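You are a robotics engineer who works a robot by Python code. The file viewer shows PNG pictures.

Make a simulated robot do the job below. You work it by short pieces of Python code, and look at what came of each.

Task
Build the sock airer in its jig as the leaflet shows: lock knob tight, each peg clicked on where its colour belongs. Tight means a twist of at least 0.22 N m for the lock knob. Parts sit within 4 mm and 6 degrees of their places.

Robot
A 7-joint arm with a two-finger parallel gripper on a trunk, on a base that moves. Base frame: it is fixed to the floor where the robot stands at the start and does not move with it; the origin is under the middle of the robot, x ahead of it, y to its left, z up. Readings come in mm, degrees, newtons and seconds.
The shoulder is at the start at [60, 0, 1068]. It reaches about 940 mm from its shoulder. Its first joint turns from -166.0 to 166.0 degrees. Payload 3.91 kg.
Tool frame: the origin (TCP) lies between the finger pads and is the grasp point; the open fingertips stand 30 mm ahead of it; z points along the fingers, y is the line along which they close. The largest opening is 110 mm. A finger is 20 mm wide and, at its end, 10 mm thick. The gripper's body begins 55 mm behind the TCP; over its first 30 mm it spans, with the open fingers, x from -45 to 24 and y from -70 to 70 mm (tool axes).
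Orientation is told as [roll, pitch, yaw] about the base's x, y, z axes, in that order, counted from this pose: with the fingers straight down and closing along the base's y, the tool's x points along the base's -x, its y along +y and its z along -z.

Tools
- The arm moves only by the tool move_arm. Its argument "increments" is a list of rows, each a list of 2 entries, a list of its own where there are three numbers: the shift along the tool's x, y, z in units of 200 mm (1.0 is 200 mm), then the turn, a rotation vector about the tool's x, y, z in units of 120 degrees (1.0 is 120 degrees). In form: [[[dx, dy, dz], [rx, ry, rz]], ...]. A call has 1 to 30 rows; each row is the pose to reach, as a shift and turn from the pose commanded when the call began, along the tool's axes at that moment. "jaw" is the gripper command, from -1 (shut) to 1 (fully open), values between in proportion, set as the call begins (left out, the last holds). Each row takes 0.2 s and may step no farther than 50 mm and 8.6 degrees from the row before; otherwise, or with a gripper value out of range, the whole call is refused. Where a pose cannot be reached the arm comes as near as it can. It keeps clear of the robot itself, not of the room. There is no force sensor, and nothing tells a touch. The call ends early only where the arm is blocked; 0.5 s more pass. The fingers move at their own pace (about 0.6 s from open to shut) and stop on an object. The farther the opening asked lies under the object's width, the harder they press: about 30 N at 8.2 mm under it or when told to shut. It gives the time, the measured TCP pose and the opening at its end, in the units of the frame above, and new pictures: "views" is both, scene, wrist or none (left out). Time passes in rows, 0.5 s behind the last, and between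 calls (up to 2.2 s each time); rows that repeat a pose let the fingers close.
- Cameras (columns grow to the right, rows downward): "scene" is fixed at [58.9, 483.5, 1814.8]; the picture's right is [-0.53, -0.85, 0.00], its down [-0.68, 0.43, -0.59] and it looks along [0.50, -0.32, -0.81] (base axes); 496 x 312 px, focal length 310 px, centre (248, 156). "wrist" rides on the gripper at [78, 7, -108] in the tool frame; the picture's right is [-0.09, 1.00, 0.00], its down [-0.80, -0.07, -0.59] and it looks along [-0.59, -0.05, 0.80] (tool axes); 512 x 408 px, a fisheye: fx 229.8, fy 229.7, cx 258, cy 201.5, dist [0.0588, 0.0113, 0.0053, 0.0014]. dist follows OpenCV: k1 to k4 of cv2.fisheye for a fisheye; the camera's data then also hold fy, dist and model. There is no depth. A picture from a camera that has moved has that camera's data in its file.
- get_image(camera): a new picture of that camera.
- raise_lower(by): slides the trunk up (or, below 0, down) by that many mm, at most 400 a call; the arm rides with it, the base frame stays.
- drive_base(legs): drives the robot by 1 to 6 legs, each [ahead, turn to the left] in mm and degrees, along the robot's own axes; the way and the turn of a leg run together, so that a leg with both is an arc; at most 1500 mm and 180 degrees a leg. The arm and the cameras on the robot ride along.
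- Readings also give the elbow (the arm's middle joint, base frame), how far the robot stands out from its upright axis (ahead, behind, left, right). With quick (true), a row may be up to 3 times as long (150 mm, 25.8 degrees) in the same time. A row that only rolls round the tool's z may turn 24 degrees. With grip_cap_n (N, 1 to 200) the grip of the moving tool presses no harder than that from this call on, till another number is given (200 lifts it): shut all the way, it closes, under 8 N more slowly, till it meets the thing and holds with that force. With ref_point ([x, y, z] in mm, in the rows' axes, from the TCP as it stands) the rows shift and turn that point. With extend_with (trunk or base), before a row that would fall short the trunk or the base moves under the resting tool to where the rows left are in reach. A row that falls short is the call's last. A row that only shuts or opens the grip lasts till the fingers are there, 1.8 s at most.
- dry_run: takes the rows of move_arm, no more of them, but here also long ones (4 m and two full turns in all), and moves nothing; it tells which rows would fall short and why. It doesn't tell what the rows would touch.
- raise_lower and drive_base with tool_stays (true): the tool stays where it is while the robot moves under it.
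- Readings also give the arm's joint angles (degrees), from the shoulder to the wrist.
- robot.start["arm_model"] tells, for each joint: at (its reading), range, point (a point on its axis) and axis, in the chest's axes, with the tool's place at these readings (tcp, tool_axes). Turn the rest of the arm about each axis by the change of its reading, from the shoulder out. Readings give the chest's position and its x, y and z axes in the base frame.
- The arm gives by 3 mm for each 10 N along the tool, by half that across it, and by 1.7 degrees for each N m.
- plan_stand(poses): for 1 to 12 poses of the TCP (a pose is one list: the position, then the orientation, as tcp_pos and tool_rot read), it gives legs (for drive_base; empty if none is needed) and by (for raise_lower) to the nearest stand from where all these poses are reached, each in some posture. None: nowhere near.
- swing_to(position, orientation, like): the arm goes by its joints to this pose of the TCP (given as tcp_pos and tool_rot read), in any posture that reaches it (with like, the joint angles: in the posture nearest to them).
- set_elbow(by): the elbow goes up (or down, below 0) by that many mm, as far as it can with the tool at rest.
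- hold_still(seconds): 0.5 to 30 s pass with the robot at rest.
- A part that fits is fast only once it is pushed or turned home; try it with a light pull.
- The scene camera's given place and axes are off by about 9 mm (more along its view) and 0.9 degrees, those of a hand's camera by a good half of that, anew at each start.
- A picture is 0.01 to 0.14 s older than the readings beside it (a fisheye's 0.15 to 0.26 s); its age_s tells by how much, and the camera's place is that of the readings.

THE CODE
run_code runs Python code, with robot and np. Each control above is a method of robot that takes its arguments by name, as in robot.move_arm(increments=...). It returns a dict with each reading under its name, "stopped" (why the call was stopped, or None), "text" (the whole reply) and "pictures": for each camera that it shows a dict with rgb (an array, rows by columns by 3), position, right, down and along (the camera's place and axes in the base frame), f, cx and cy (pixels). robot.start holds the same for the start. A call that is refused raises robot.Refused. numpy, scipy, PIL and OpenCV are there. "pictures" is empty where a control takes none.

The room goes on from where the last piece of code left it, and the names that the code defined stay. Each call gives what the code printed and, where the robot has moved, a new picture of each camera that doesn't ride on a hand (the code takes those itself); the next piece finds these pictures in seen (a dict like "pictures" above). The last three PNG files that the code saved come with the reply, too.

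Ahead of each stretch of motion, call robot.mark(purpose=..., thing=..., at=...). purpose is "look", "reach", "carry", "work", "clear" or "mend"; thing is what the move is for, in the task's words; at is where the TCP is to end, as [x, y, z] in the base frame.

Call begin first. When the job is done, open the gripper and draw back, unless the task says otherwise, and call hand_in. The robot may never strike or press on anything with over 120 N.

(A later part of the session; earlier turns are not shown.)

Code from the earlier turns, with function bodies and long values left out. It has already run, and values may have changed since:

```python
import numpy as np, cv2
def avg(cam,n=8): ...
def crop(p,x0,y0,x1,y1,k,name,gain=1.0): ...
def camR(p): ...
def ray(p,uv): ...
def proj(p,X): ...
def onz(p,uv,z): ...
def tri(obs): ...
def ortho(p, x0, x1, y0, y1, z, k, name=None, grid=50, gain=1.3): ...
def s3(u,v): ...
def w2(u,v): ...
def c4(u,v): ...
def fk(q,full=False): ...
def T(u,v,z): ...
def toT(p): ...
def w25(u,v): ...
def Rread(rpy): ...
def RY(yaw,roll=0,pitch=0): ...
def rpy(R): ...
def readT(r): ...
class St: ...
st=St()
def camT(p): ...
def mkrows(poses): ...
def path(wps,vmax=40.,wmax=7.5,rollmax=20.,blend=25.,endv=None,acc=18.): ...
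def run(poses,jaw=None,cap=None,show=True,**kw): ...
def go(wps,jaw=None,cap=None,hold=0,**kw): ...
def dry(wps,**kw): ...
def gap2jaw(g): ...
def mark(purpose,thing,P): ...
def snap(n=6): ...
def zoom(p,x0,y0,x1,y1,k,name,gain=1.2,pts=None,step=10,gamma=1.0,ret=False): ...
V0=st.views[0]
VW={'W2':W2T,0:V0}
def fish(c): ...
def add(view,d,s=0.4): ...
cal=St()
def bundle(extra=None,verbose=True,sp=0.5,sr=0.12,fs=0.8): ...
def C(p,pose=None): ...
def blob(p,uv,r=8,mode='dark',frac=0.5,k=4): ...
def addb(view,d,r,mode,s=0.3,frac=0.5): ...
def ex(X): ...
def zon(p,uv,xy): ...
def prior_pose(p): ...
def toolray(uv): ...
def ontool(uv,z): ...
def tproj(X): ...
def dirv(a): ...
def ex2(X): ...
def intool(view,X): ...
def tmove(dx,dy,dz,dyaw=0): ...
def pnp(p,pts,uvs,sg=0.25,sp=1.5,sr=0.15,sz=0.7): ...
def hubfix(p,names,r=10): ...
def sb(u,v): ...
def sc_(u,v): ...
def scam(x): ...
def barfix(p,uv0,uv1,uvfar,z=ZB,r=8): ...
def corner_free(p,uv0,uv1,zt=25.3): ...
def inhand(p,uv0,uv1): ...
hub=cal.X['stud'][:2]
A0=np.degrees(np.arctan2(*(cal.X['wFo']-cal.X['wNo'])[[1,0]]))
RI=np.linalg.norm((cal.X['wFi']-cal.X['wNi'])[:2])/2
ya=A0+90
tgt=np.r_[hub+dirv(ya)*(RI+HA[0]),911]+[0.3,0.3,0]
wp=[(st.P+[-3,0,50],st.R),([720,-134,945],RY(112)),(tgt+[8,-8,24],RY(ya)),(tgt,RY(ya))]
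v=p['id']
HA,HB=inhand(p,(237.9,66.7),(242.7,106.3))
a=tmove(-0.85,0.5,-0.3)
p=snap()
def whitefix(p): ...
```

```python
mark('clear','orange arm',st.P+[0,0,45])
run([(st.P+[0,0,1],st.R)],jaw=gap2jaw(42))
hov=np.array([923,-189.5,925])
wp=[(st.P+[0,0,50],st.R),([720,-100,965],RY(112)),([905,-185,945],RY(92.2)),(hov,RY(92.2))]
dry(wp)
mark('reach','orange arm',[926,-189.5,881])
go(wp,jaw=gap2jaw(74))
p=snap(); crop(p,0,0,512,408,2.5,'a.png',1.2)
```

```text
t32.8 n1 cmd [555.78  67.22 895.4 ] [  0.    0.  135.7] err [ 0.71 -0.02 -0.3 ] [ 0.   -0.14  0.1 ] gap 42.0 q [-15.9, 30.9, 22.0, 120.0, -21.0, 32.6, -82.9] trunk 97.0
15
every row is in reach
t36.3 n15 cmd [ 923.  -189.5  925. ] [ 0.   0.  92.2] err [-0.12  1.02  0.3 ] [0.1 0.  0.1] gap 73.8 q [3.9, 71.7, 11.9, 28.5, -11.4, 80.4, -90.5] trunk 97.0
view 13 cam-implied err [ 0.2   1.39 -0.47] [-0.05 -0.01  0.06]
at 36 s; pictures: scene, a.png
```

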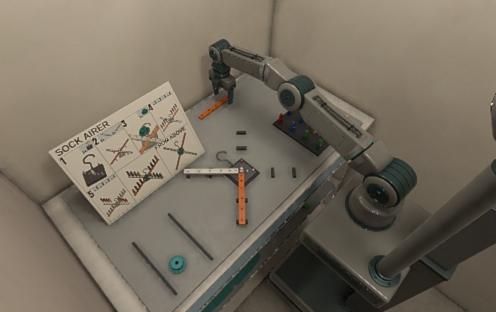

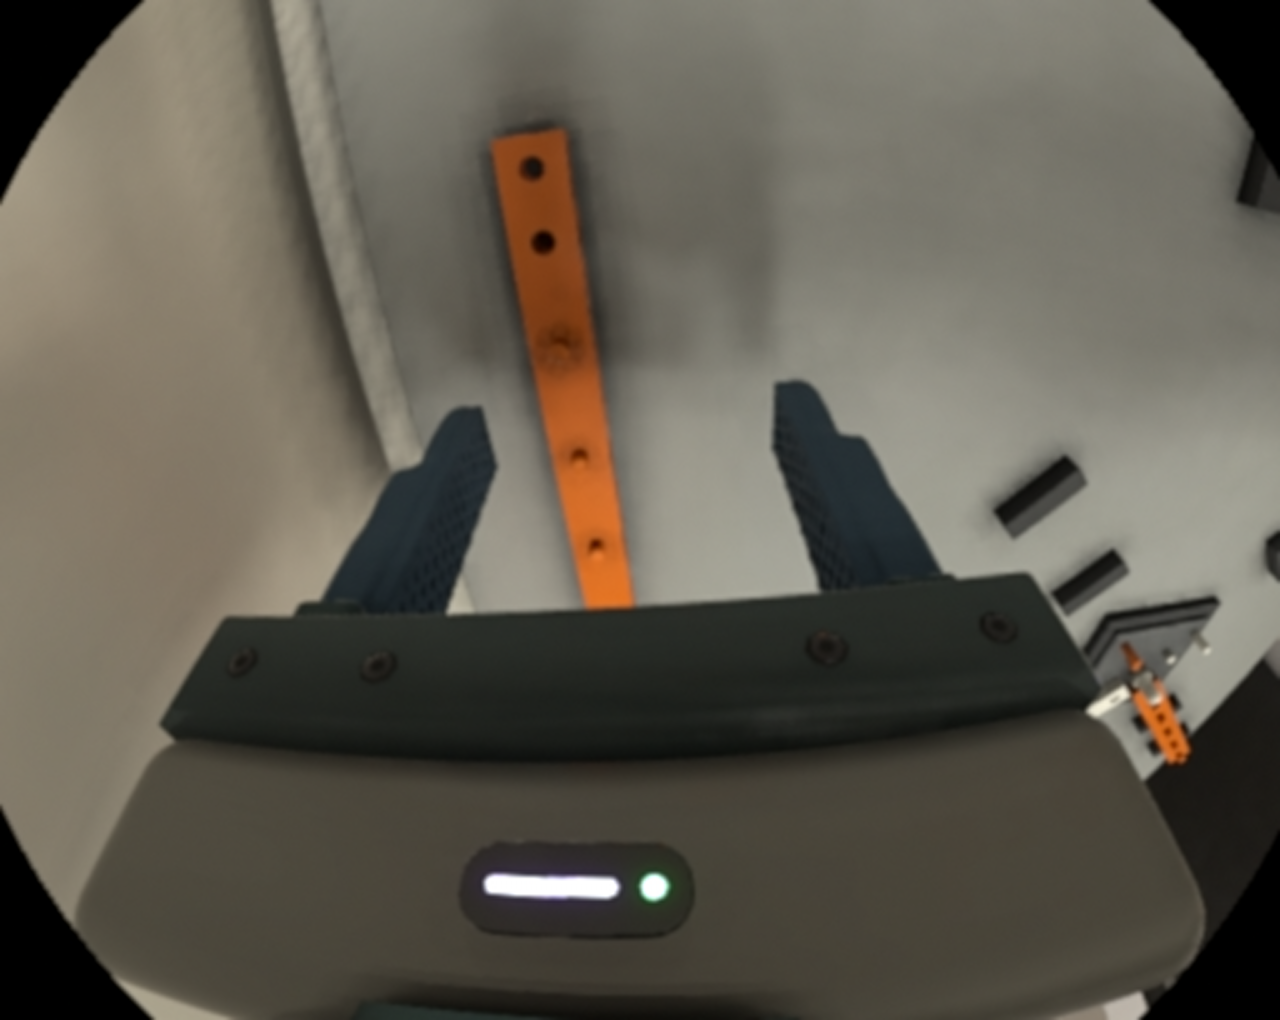

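```python
p=st.views[-1]
A,yaw=barfix(p,w25(532,168),w25(543,242),w25(597,549))
g=np.r_[A[:2]+dirv(yaw)*67,881.5]; print(g); off=g[0]-928; g[0]=928; print('offset',off)
assert off+10<37-4
dry([(g,RY(yaw))])
go([(g+[0,0,20],RY(yaw)),(g,RY(yaw))],endv=6,blend=8)
run([(st.P,st.R)],jaw=-1)
p=snap(); crop(p,0,0,512,408,2.5,'a.png',1.2)
```

```text
holes [ 946.72 -251.23  857.3 ] [ 945.99 -230.08  857.3 ] [ 940.68 -114.52  857.3 ] spacing 21.162091266961685 136.83815818190487 yaw 92.53079072644371
[ 943.76 -184.29  881.5 ]
offset 15.761540372443278
3
every row is in reach
t37.4 n3 cmd [ 928.   -184.29  881.5 ] [ 0.    0.   92.53] err [-0.21  0.27 -0.5 ] [0.   0.   0.17] gap 73.8 q [3.1, 76.6, 11.7, 25.2, -11.6, 78.7, -90.7] trunk 97.0
t38.1 n1 cmd [ 928.   -184.29  881.5 ] [ 0.    0.   92.53] err [-1.67  1.04  0.  ] [0.   0.   0.17] gap 19.0 q [3.2, 76.1, 11.7, 26.3, -11.6, 78.1, -90.6] trunk 97.0
view 14 cam-implied err [-0.26  1.7   1.19] [ 0.06 -0.07  0.08]
at 38 s; pictures: scene, a.png
```

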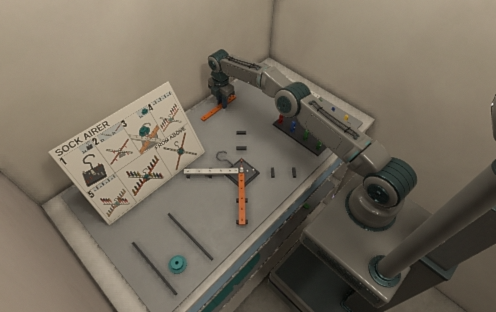

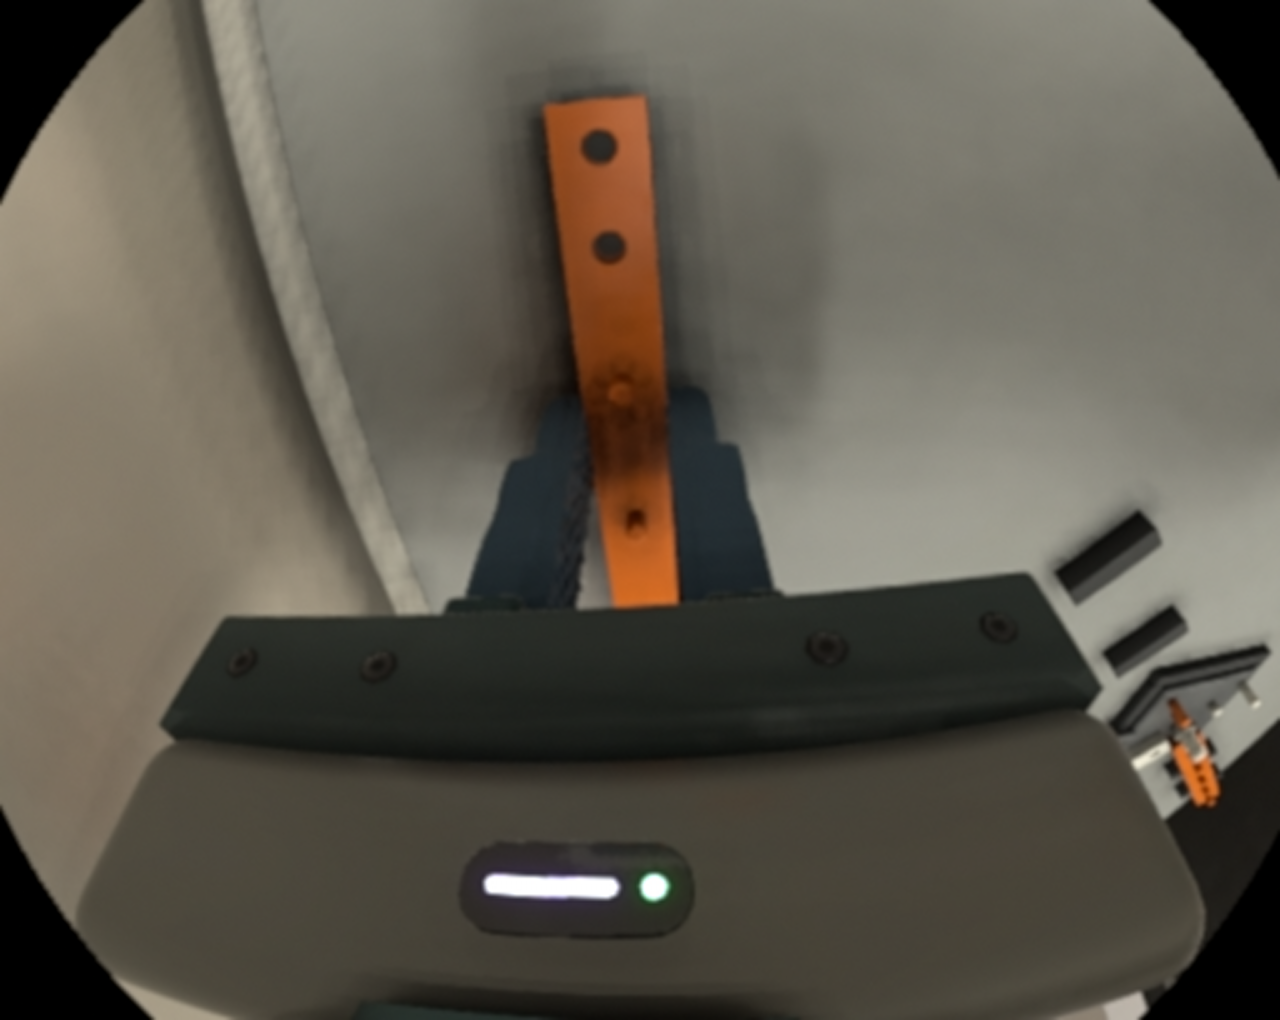

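```python
p=st.views[-1]
HA,HB=inhand(p,w25(599,147),w25(609,247))
hub=cal.X['stud'][:2]
ya=A0-90
tgt=np.r_[hub+dirv(ya)*(RI+HA[0]),911.3]
wp=[(st.P+[-8,0,45],st.R),([790,-135,945],RY(20)),(tgt+[8,-8,24],RY(ya)),(tgt,RY(ya))]
mark('carry','orange arm',np.r_[tgt[:2],894])
go(wp,endv=8,blend=18,wmax=8.2)
p=snap(); crop(p,0,0,512,408,2.5,'a.png',1.2)
zoom(p,135,0,350,130,7,'c.png',pts=[proj(C(p),cal.X[n]) for n in ('wFi','wFo','stud','wNi','wNo','oFi','oFo')])
```

```text
in hand [239.04  58.45] [243.15  98.65] [67.92  0.45 24.88] [46.87  0.28 24.88]
t42.8 n21 cmd [682.02 -56.18 911.3 ] [  0.    0.  -44.3] err [-0.38  0.28 -0.1 ] [ 0.   -0.14  0.2 ] gap 19.0 q [-27.7, 35.3, -18.0, 106.3, 15.8, 40.7, 44.8] trunk 97.0
view 15 cam-implied err [ 0.15  0.21 -0.22] [-0.04 -0.16  0.25]
at 43 s; pictures: scene, a.png, c.png
```

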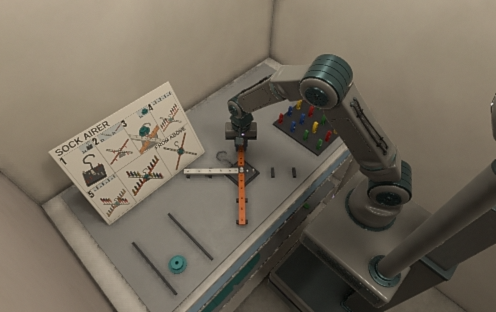

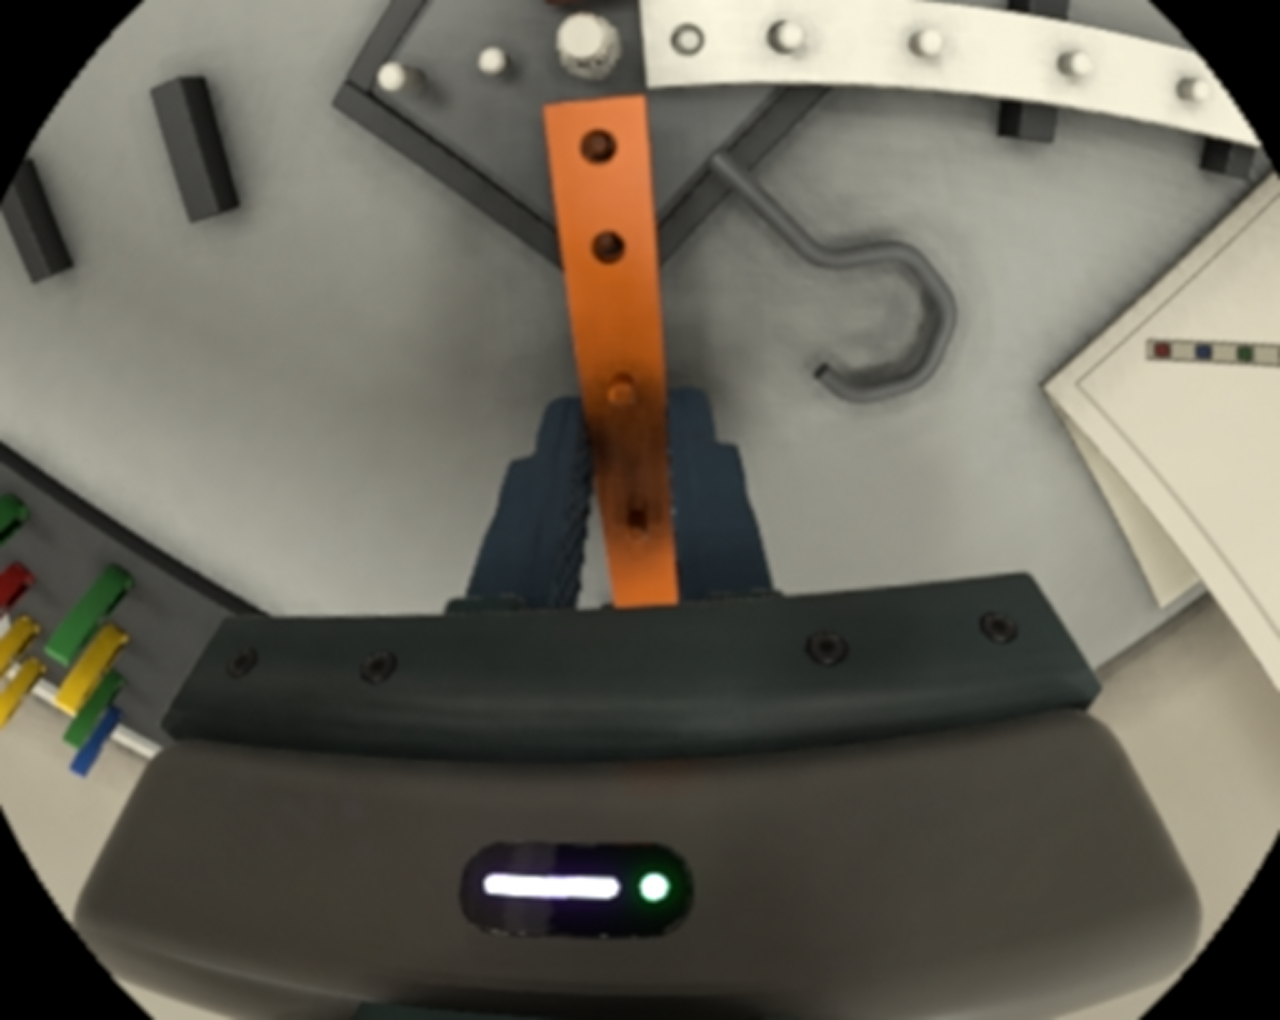

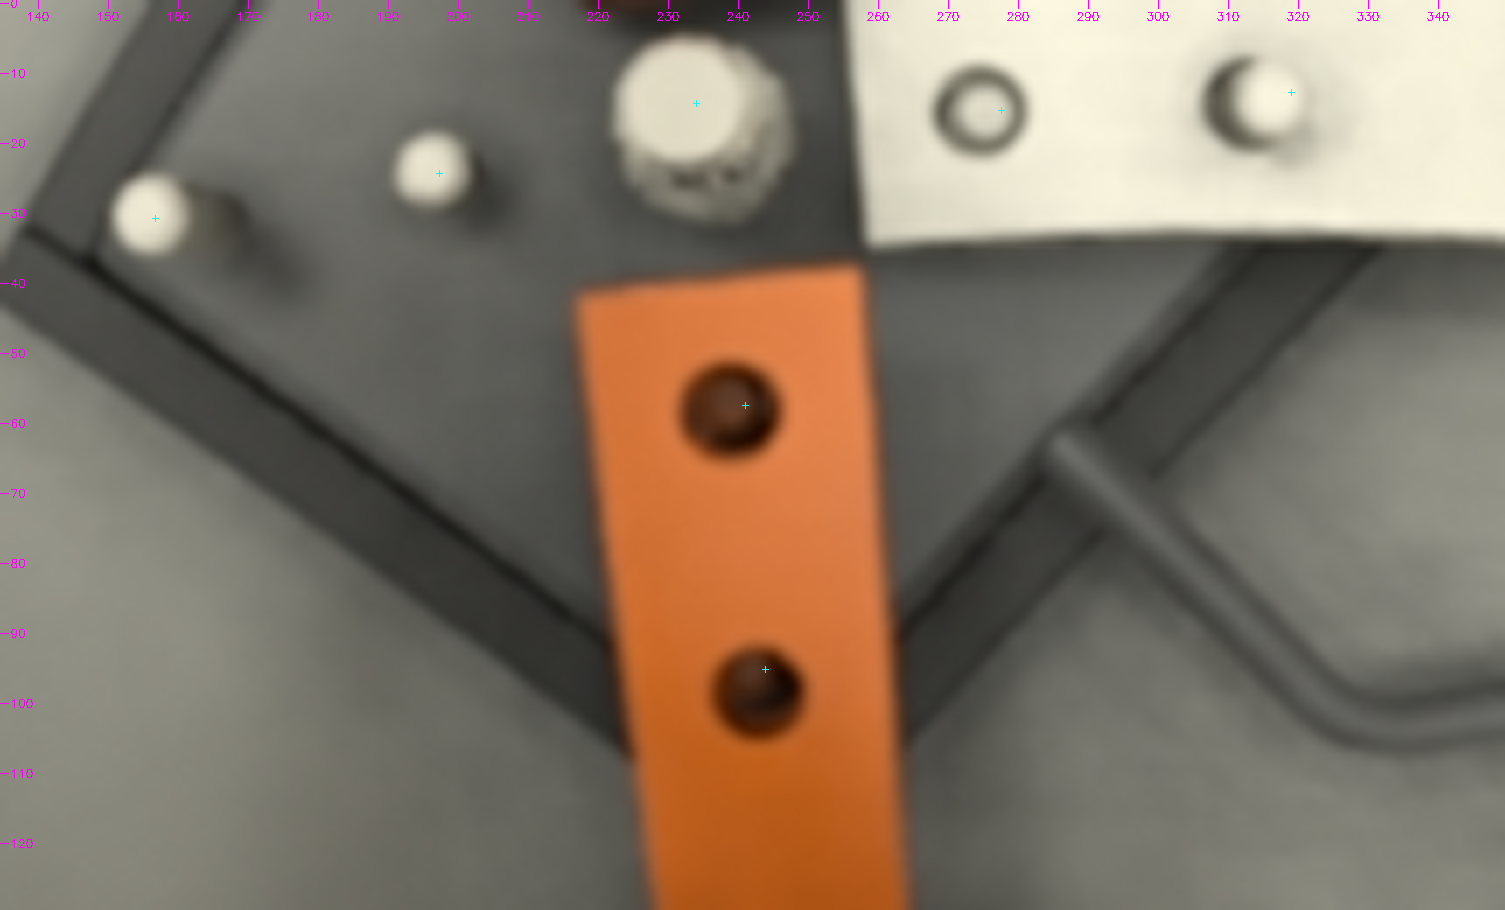

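```python
p=st.views[-1]; v=p['id']; VW[v]=p
addb(v,dict(wNi=(196.4,23.8),wNo=(156,30.2)),9,'bright',frac=0.55)
add(v,dict(stud=(231.8,13.8),wFi=(275.0,15.5),wFo=(315.8,13.4)),0.4)
bundle(ex2,False)
HA,HB=inhand(p,(239,58.4),(243.1,98.6))
for n in ('oFi','oFo'): print(n,intool(v,cal.X[n]))
print(cal.pose[v][0]-p['cmd'][0])
for n in ('stud','wFi','wFo','wNi','wNo'): print(n,cal.X[n])
zoom(p,290,0,512,70,7,'a.png',1.0)
```

```text
15 wNi [195.8   23.45] 8.65
15 wNo [155.82  30.2 ] 9.85
mount [-6.    2.36  8.35 -0.14 -0.35 -0.3 ] sd [0.42 0.32 0.49 0.11 0.15 0.09] rms 0.16229434850903807 fing 0.6909489627618199
in hand [238.88  58.28] [242.9   98.66] [68.13  0.52 24.15] [47.09  0.29 24.15]
oFi [68.41 -0.8  43.96]
oFo [47.44 -0.94 36.04]
[0.72 0.38 1.15]
stud [617.22   6.58 885.69]
wFi [632.73  22.39 868.51]
wFo [647.38  37.32 876.41]
wNi [601.79  -9.17 868.48]
wNo [587.09 -24.16 876.37]
at 43 s; pictures: a.png
```

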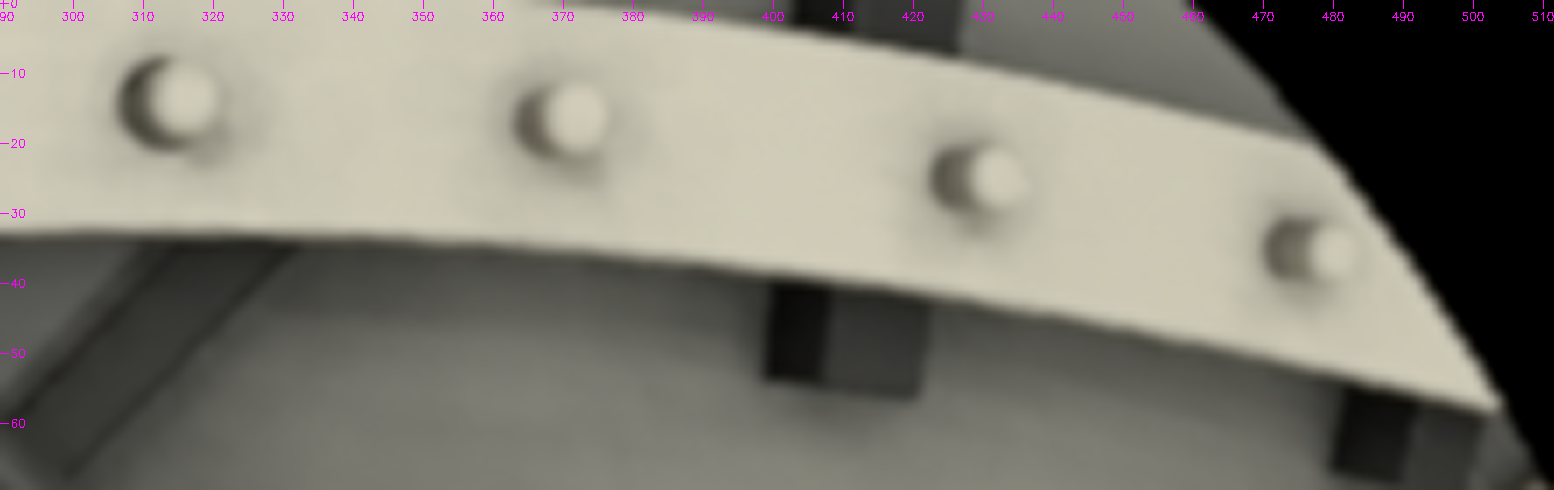

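```python
mark('work','orange arm',st.P+[0,0,-17])
go([tmove(0.3,-1.28,-2.2)])
p=snap(); whitefix(p)
a,b=intool(p['id'],cal.X['oFi']),intool(p['id'],cal.X['oFo']); print(a,b)
d=((a-HA)+(b-HB))[:2]/2; print(d)
if np.abs(d).max()<0.8:
    a0=tmove(d[0]*0.7,d[1]*0.7,-0.5); D=a[2]-(HA[2]+2.0)-0.5+1.0
    run([a0]+[(a0[0]+[0,0,-x],a0[1]) for x in (3,7,11.5,D)])
    p=snap(); whitefix(p)
    for n in ('oFi','oFo'): print(n,intool(p['id'],cal.X[n]))
zoom(p,135,0,350,130,7,'c.png',pts=[proj(C(p),cal.X[n]) for n in ('wFi','wFo','stud','wNi','wNo','oFi','oFo')]+[(216.7,41.8),(257.7,37.3)])
```

```text
t43.5 n1 cmd [680.91 -56.89 909.1 ] [  0.    0.  -44.3] err [ 0.66 -0.13 -1.1 ] [-0.07 -0.21  0.3 ] gap 19.0 q [-27.6, 35.4, -17.9, 106.6, 15.8, 40.3, 44.6] trunk 97.0
view 16 cam-implied err [-0.5  -0.86  1.6 ] [-0.05 -0.05  0.26]
pnp 16 err vs cmd [0.67 0.49 0.05] [-0.04 -0.11  0.22] res 0.05
[68.03  0.43 40.59] [47.05  0.3  32.69]
[-0.07 -0.04]
t44.9 n5 cmd [680.92 -56.94 893.66] [  0.    0.  -44.3] err [-1.37  0.1   1.84] [ 0.   -0.14  0.2 ] gap 19.0 q [-27.1, 36.8, -17.2, 107.0, 16.5, 38.5, 44.1] trunk 97.0
view 17 cam-implied err [-1.05 -0.97  2.02] [0.   0.01 0.21]
pnp 17 err vs cmd [-0.02  0.4   1.61] [ 0.03 -0.02  0.17] res 0.16
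oFi [67.57  0.96 26.84]
oFo [46.6   0.85 18.9 ]
at 45 s; pictures: scene, c.png
```

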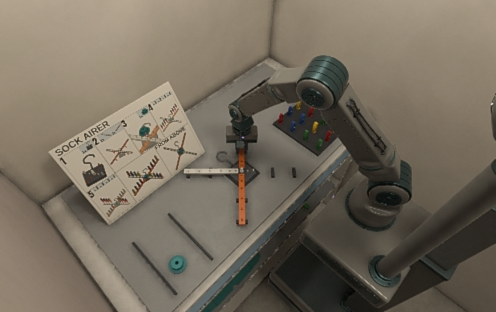

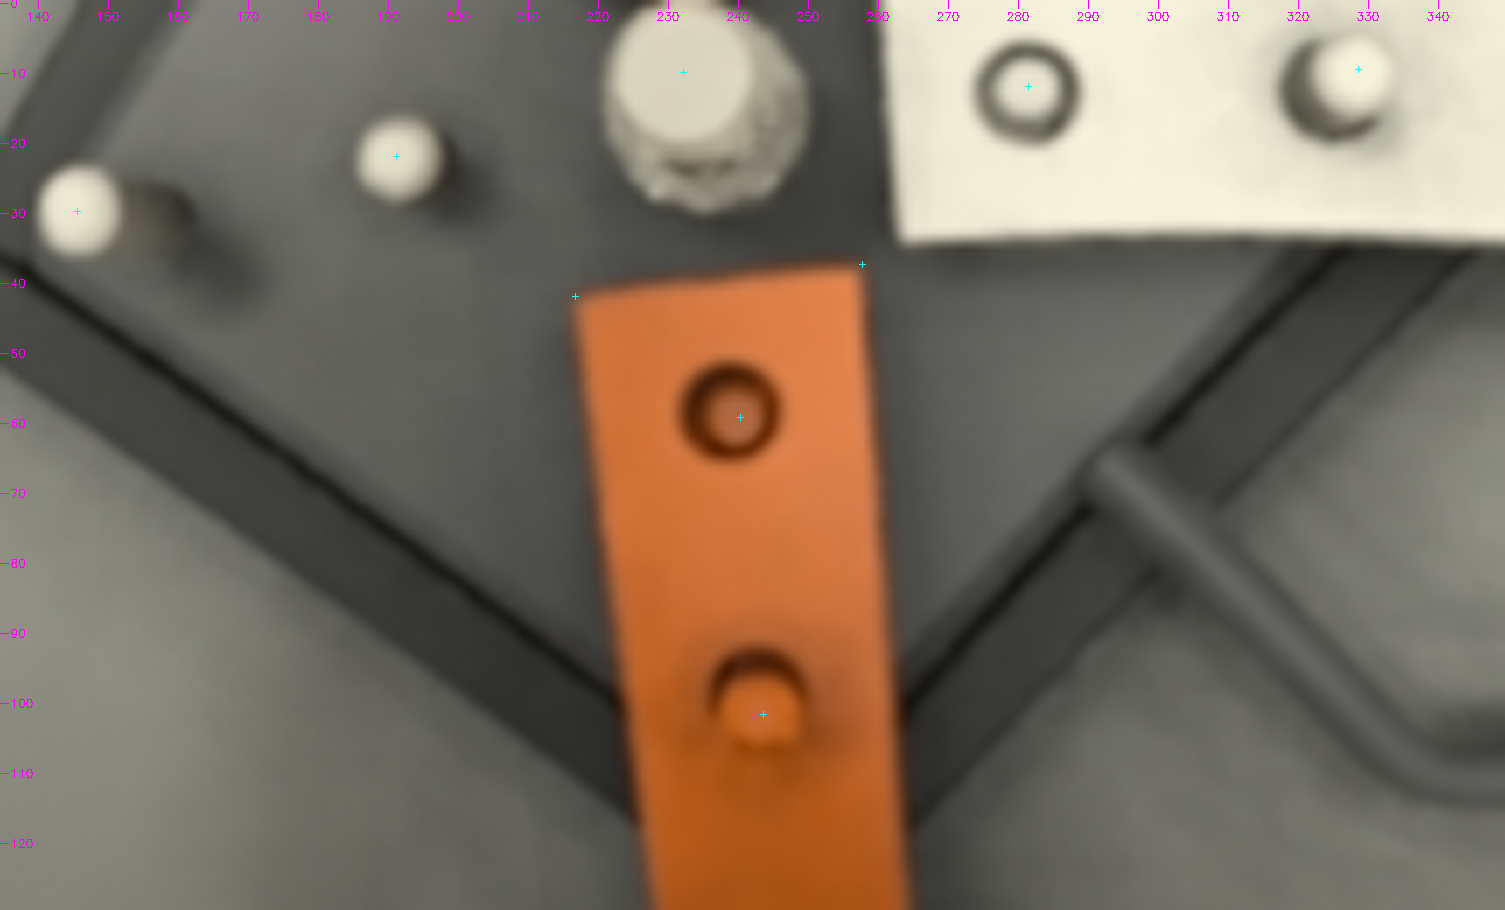

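```python
mark('clear','orange arm',st.P+[0,0,45])
run([(st.P+[0,0,1.5],st.R)],jaw=gap2jaw(42))
hov=np.array([735,-516,935])
wp=[(st.P+[0,0,50],st.R),([755,-270,975],RY(-15)),([738,-505,958],RY(0.5)),(hov,RY(0.5))]
dry(wp)
mark('reach','white arm',[735,-517,881])
go(wp,jaw=gap2jaw(52))
p=snap(); crop(p,0,0,512,408,2.5,'a.png',1.2)
```

```text
t45.6 n1 cmd [680.92 -56.94 895.16] [  0.    0.  -44.3] err [-0.37 -0.04 -0.06] [ 0.   -0.14  0.3 ] gap 41.9 q [-27.2, 36.7, -17.3, 107.0, 16.4, 38.6, 44.1] trunk 97.0
15
every row is in reach
t49.1 n15 cmd [ 735. -516.  935.] [0.  0.  0.5] err [-0.26 -0.78  1.8 ] [ 0.2  0.1 -0.3] gap 51.7 q [26.7, 50.2, -10.5, 70.4, 9.3, 60.4, -38.5] trunk 97.0
view 18 cam-implied err [ 0.18 -1.41  2.44] [ 0.    0.27 -0.2 ]
at 49 s; pictures: scene, a.png
```

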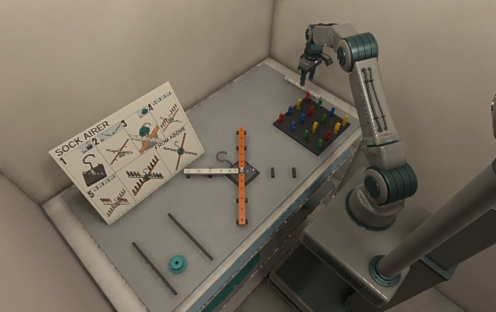

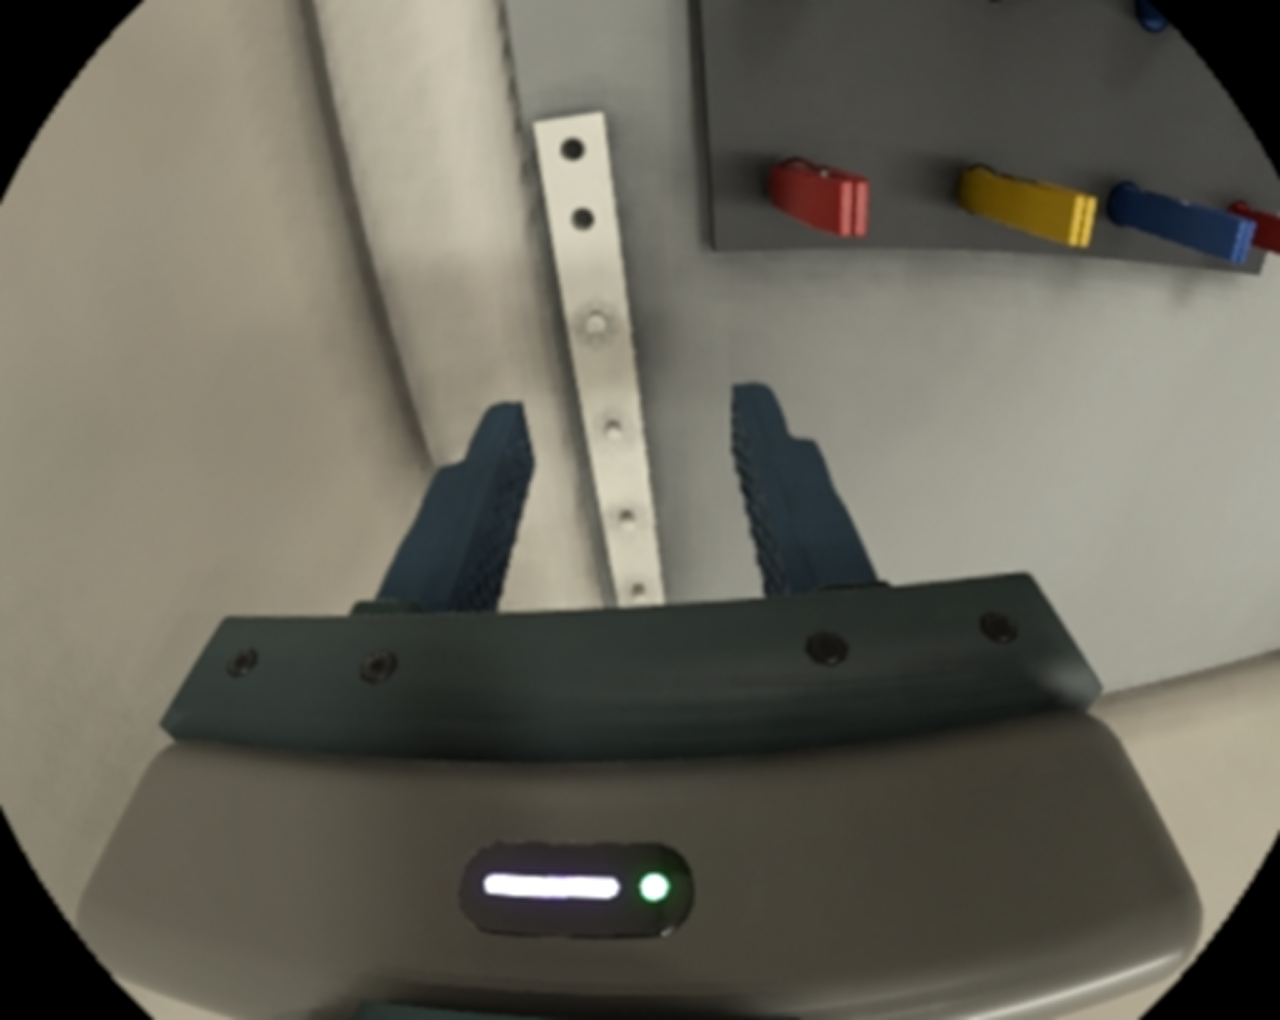

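```python
p=st.views[-1]; P18=p
A,yaw=barfix(p,w25(572,149),w25(582,218),w25(627,518))
g=np.r_[A[:2]+dirv(yaw)*66,880.3]; print(g); g[1]+=4
go([(g+[0,0,20],RY(yaw)),(g,RY(yaw))],jaw=gap2jaw(44),endv=6,blend=8)
run([(st.P,st.R)],jaw=-1)
p=snap(); P19=p; crop(p,0,0,512,408,2.5,'a.png',1.2)
zoom(P18,290,45,512,125,7,'b.png',1.5,gamma=0.8)
zoom(P19,290,20,512,140,7,'c.png',1.5,gamma=0.8)
```

```text
holes [ 667.94 -527.71  857.3 ] [ 688.81 -527.13  857.3 ] [ 802.46 -524.53  857.3 ] spacing 20.879617154125164 134.56570291512338 yaw 1.3530456466932852
[ 733.92 -526.15  880.3 ]
t50.2 n4 cmd [ 733.92 -522.15  880.3 ] [0.   0.   1.35] err [-0.66  0.18  2.3 ] [ 0.1   0.   -0.05] gap 43.8 q [27.7, 54.8, -9.5, 71.1, 9.6, 55.0, -40.1] trunk 97.0
t51.0 n1 cmd [ 733.92 -522.15  880.3 ] [0.   0.   1.35] err [0.19 0.69 2.4 ] [ 0.1  -0.1  -0.05] gap 18.8 q [27.7, 54.7, -9.5, 71.1, 9.5, 54.9, -40.2] trunk 97.0
view 19 cam-implied err [-0.99  0.03  2.38] [-0.    0.01 -0.02]
at 51 s; pictures: scene, a.png, b.png, c.png
```

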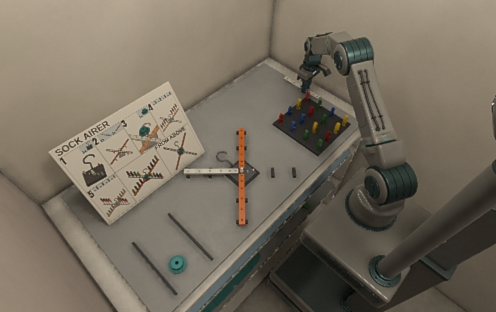

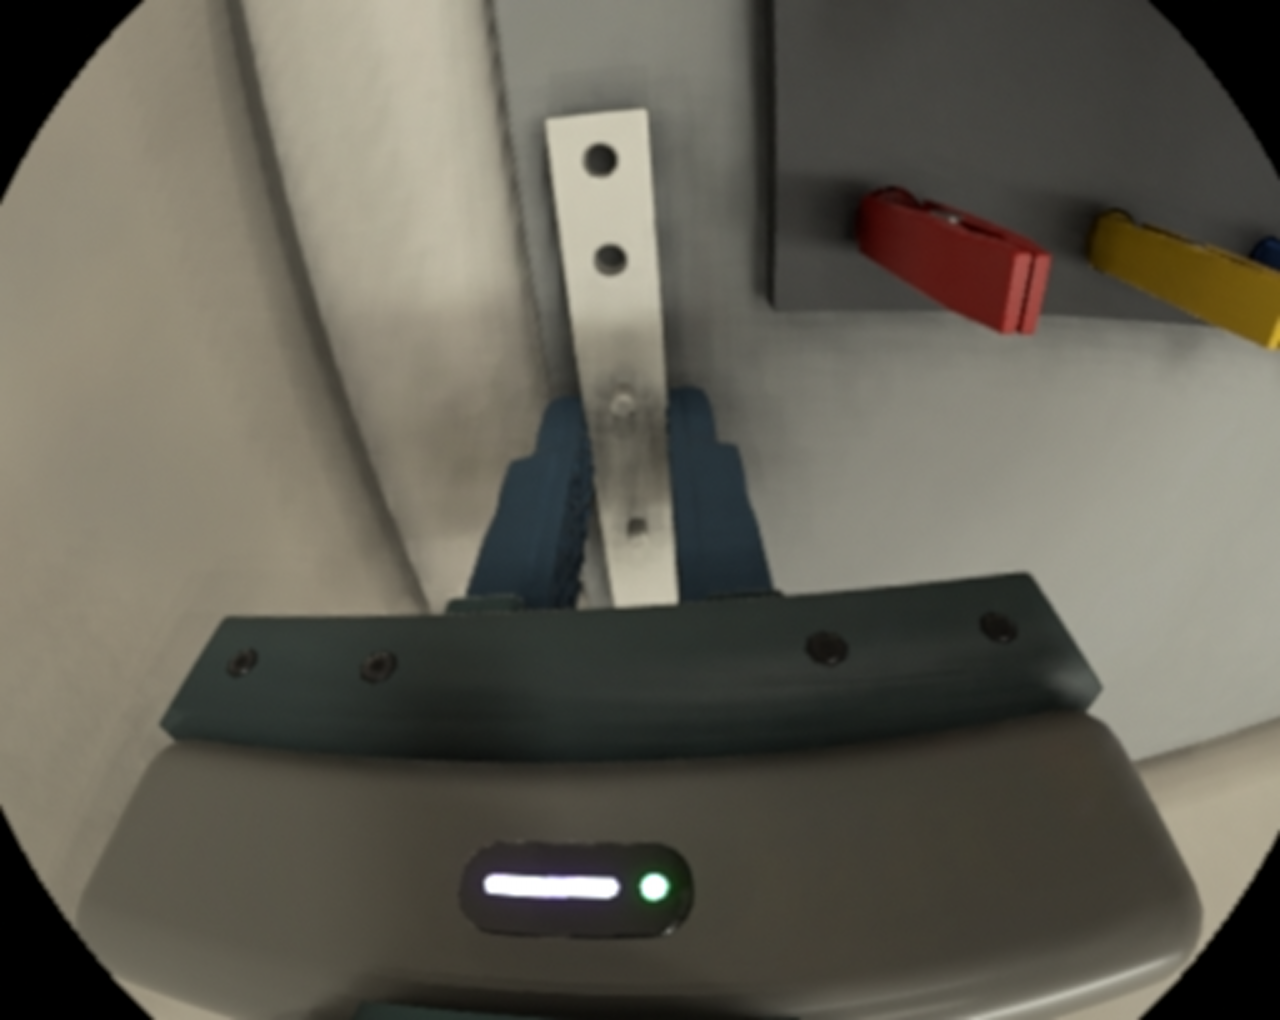

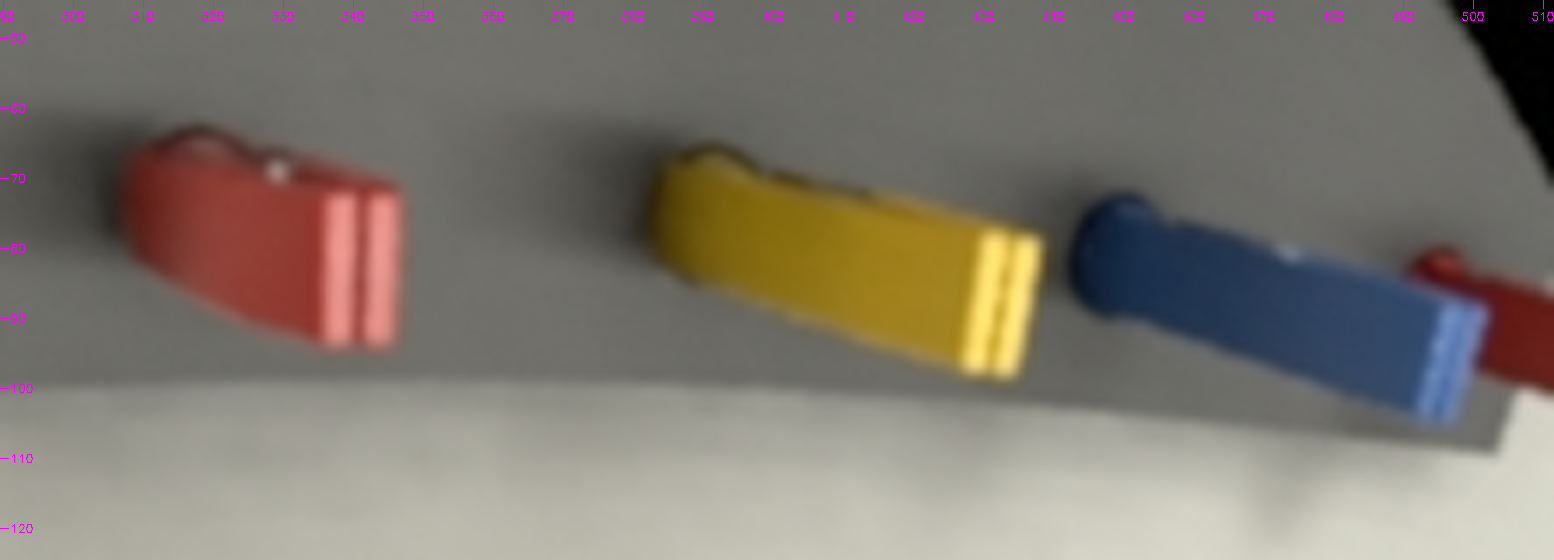

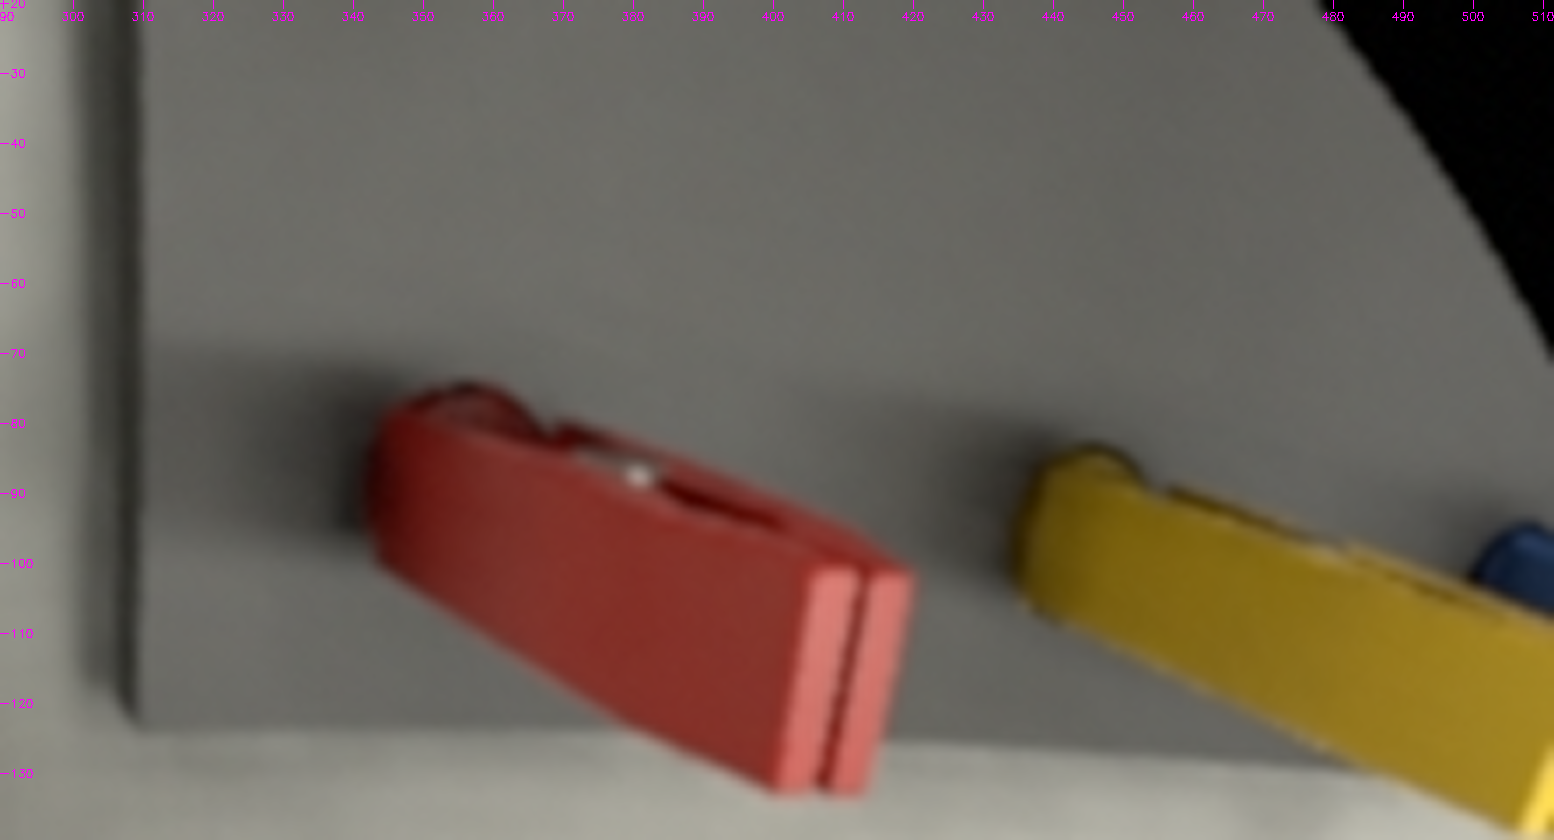

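```python
HA,HB=inhand(P19,w25(600,160),w25(610,259))
c18,c19=C(P18),C(P19)
T4=[]
for a,b in [((335.8,71.6),(405.3,100.3)),((347,71.3),(420.3,101)),((335.3,94.3),(400,133.2)),((346,94.3),(413.3,133.3)),((329.5,68.8),(380.8,87.4)),((308.6-22,99.6),(309,123.8))]:
    X_,e=tri([(c18,a),(c19,b)]); print(X_,e); T4.append(X_)
print('V0 red top',onz(C(V0),(47,206),np.mean([t[2] for t in T4[:4]])))
```

```text
in hand [239.74  63.61] [243.78 103.48] [65.41  0.62 24.52] [44.36  0.44 24.52]
[ 675.47 -467.78  913.8 ] [array([-0.1,  0.3]), array([ 0.2, -0.5])]
[ 675.27 -461.57  913.4 ] [array([-0.1,  0.4]), array([ 0.3, -0.6])]
[ 687.09 -467.43  913.91] [array([ 0.2, -0.4]), array([-0.4,  0.6])]
[ 687.32 -460.99  912.72] [array([ 0.2, -0.3]), array([-0.3,  0.5])]
[ 676.03 -463.69  888.64] [array([ 0., -0.]), array([-0.,  0.])]
[ 700.62 -488.15  862.62] [array([-0.2,  0.2]), array([ 0.3, -0.3])]
V0 red top [ 679.67 -456.93  913.46]
at 51 s; pictures: none, as the robot has not moved
```

```python
hub=cal.X['stud'][:2]
ya=A0-180
tgt=np.r_[hub+dirv(ya)*(RI+HA[0]),911.3]
wp=[(st.P+[0,2,88],st.R),([650,-290,972],RY(-62)),(np.r_[tgt[:2],950],RY(ya)),(tgt,RY(ya))]
dry(wp,endv=8,blend=22,wmax=8.2)
mark('carry','white arm',np.r_[tgt[:2],894])
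go(wp,endv=8,blend=22,wmax=8.2)
p=snap(); crop(p,0,0,512,408,2.5,'a.png',1.2)
zoom(p,135,0,350,130,7,'c.png',pts=[proj(C(p),cal.X[n]) for n in ('oNi','oNo','stud','wNi','wNo','oFi','oFo')])
```

```text
22
every row is in reach
t56.1 n22 cmd [556.06 -56.1  911.3 ] [   0.     0.  -134.3] err [-0.26 -1.95  0.2 ] [-0.07  0.07 -0.3 ] gap 18.8 q [-50.2, 26.2, -36.8, 130.0, 29.7, 32.1, 124.9] trunk 97.0
view 20 cam-implied err [-1.1   0.99  0.43] [-0.01  0.12 -0.18]
at 56 s; pictures: scene, a.png, c.png
```

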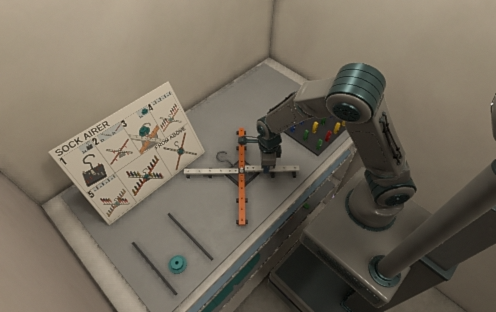

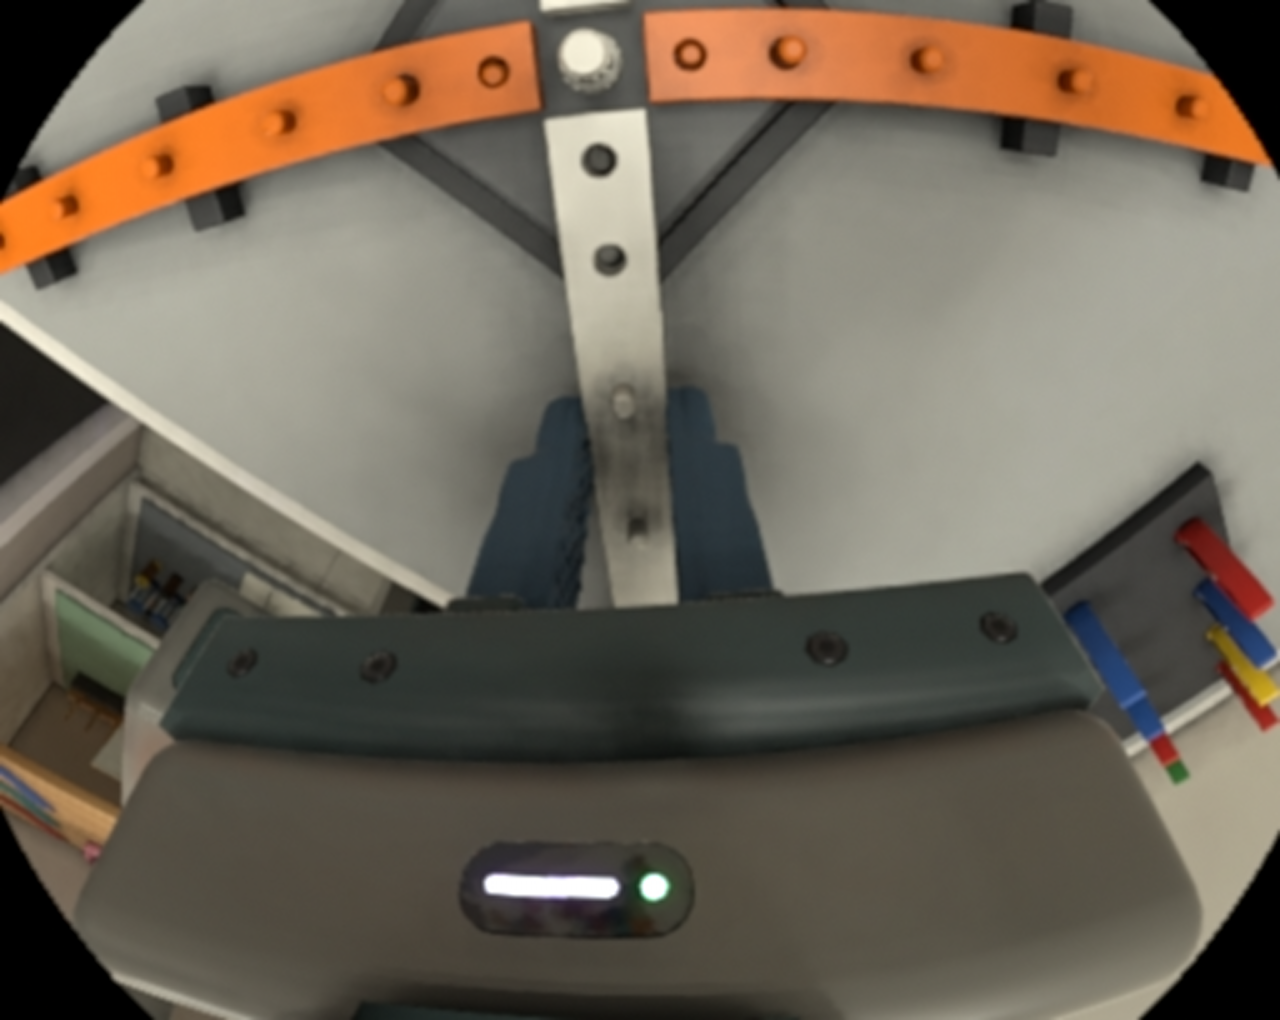

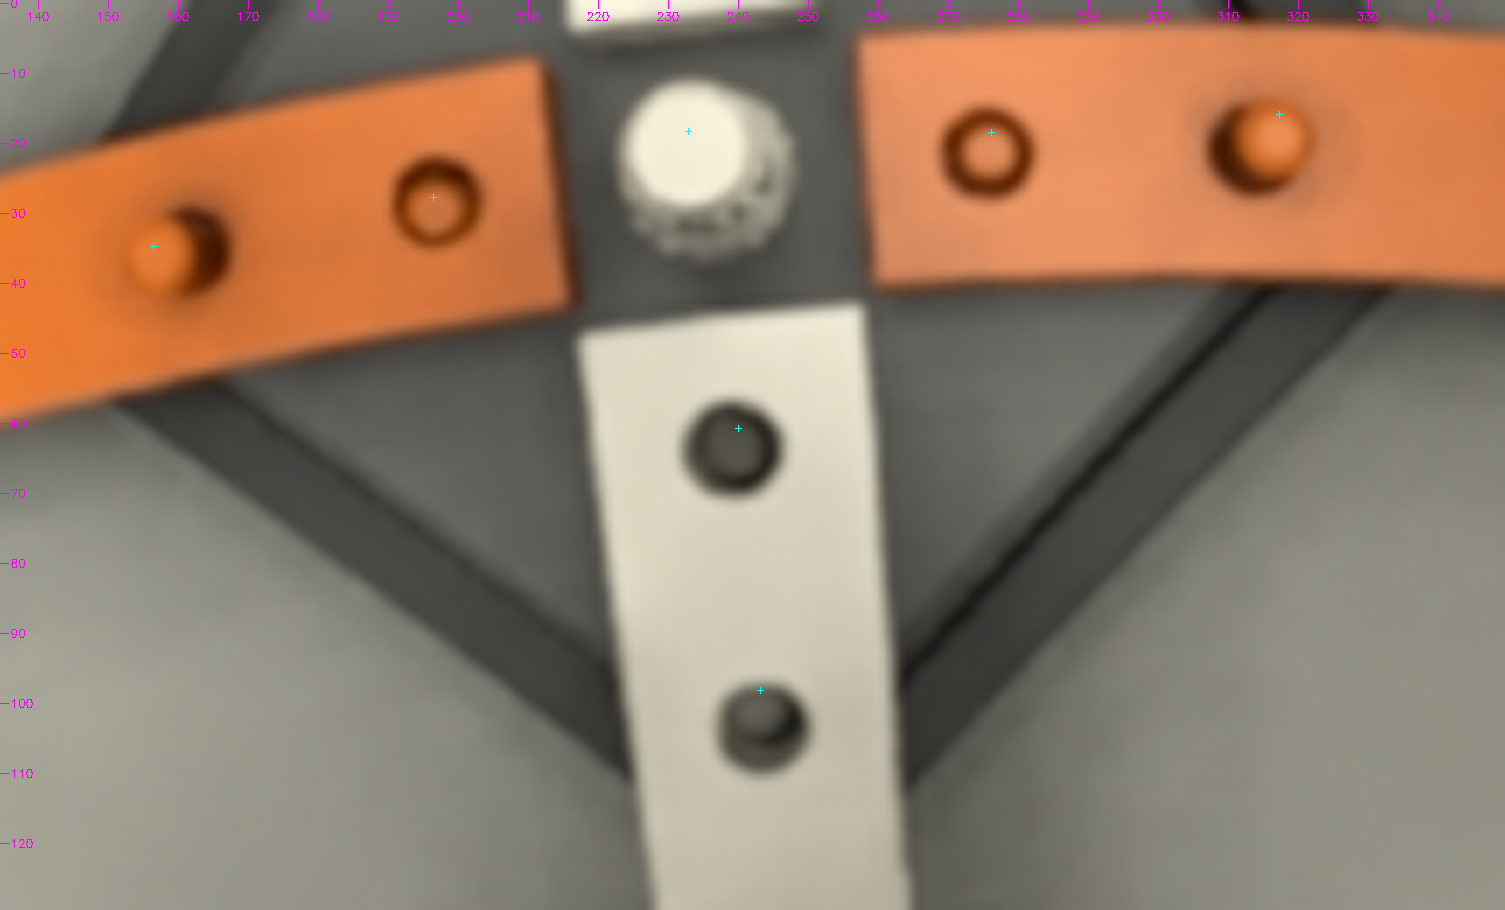

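```python
p=st.views[-1]; v=p['id']; VW[v]=p; P20=p
add(v,dict(stud=(232.8,20.1),oNi=(196.5,29.2),oNo=(157.3,36.0),oFi=(275.6,21.6),oFo=(316.6,19.3)),0.4)
bundle(ex2,False)
HA,HB=inhand(p,(239.3,63.7),(243.6,103.4))
a,b=intool(v,cal.X['wNi']),intool(v,cal.X['wNo']); print(a,b,cal.pose[v][0]-p['cmd'][0])
d=((a-HA)+(b-HB))[:2]/2; print(d)
assert np.abs(d).max()<1.3
mark('work','white arm',st.P+[0,0,-17])
a0=tmove(d[0],d[1],-1.5); D=a[2]-27-1.5+1.0
run([a0]+[(a0[0]+[0,0,-x],a0[1]) for x in (3,7,11.5,D)])
p=snap(); P21=p
zoom(p,135,0,350,130,7,'c.png',pts=[proj(C(p),cal.X[n]) for n in ('oNi','oNo','stud','wNi','wNo','oFi','oFo')]+[(217,47.3),(257.8,42.7)])
```

```text
mount [-5.98  2.38  7.99 -0.14 -0.28 -0.3 ] sd [0.4  0.32 0.47 0.11 0.15 0.09] rms 0.1908153275275702 fing 0.7357340559350751
in hand [239.24  63.76] [243.59 103.63] [65.53  0.4  24.07] [44.48  0.36 24.07]
[65.35 -0.65 43.37] [44.38 -0.7  35.49] [ 0.29 -0.31  0.89]
[-0.14 -1.06]
t57.4 n5 cmd [555.2  -55.47 893.93] [   0.     0.  -134.3] err [0.58 0.3  0.37] [ 0.07  0.07 -0.1 ] gap 18.8 q [-48.1, 28.4, -34.2, 130.3, 32.4, 29.7, 122.6] trunk 97.0
view 21 cam-implied err [-0.26  0.35  1.18] [-0.14 -0.02 -0.01]
at 57 s; pictures: scene, c.png
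```

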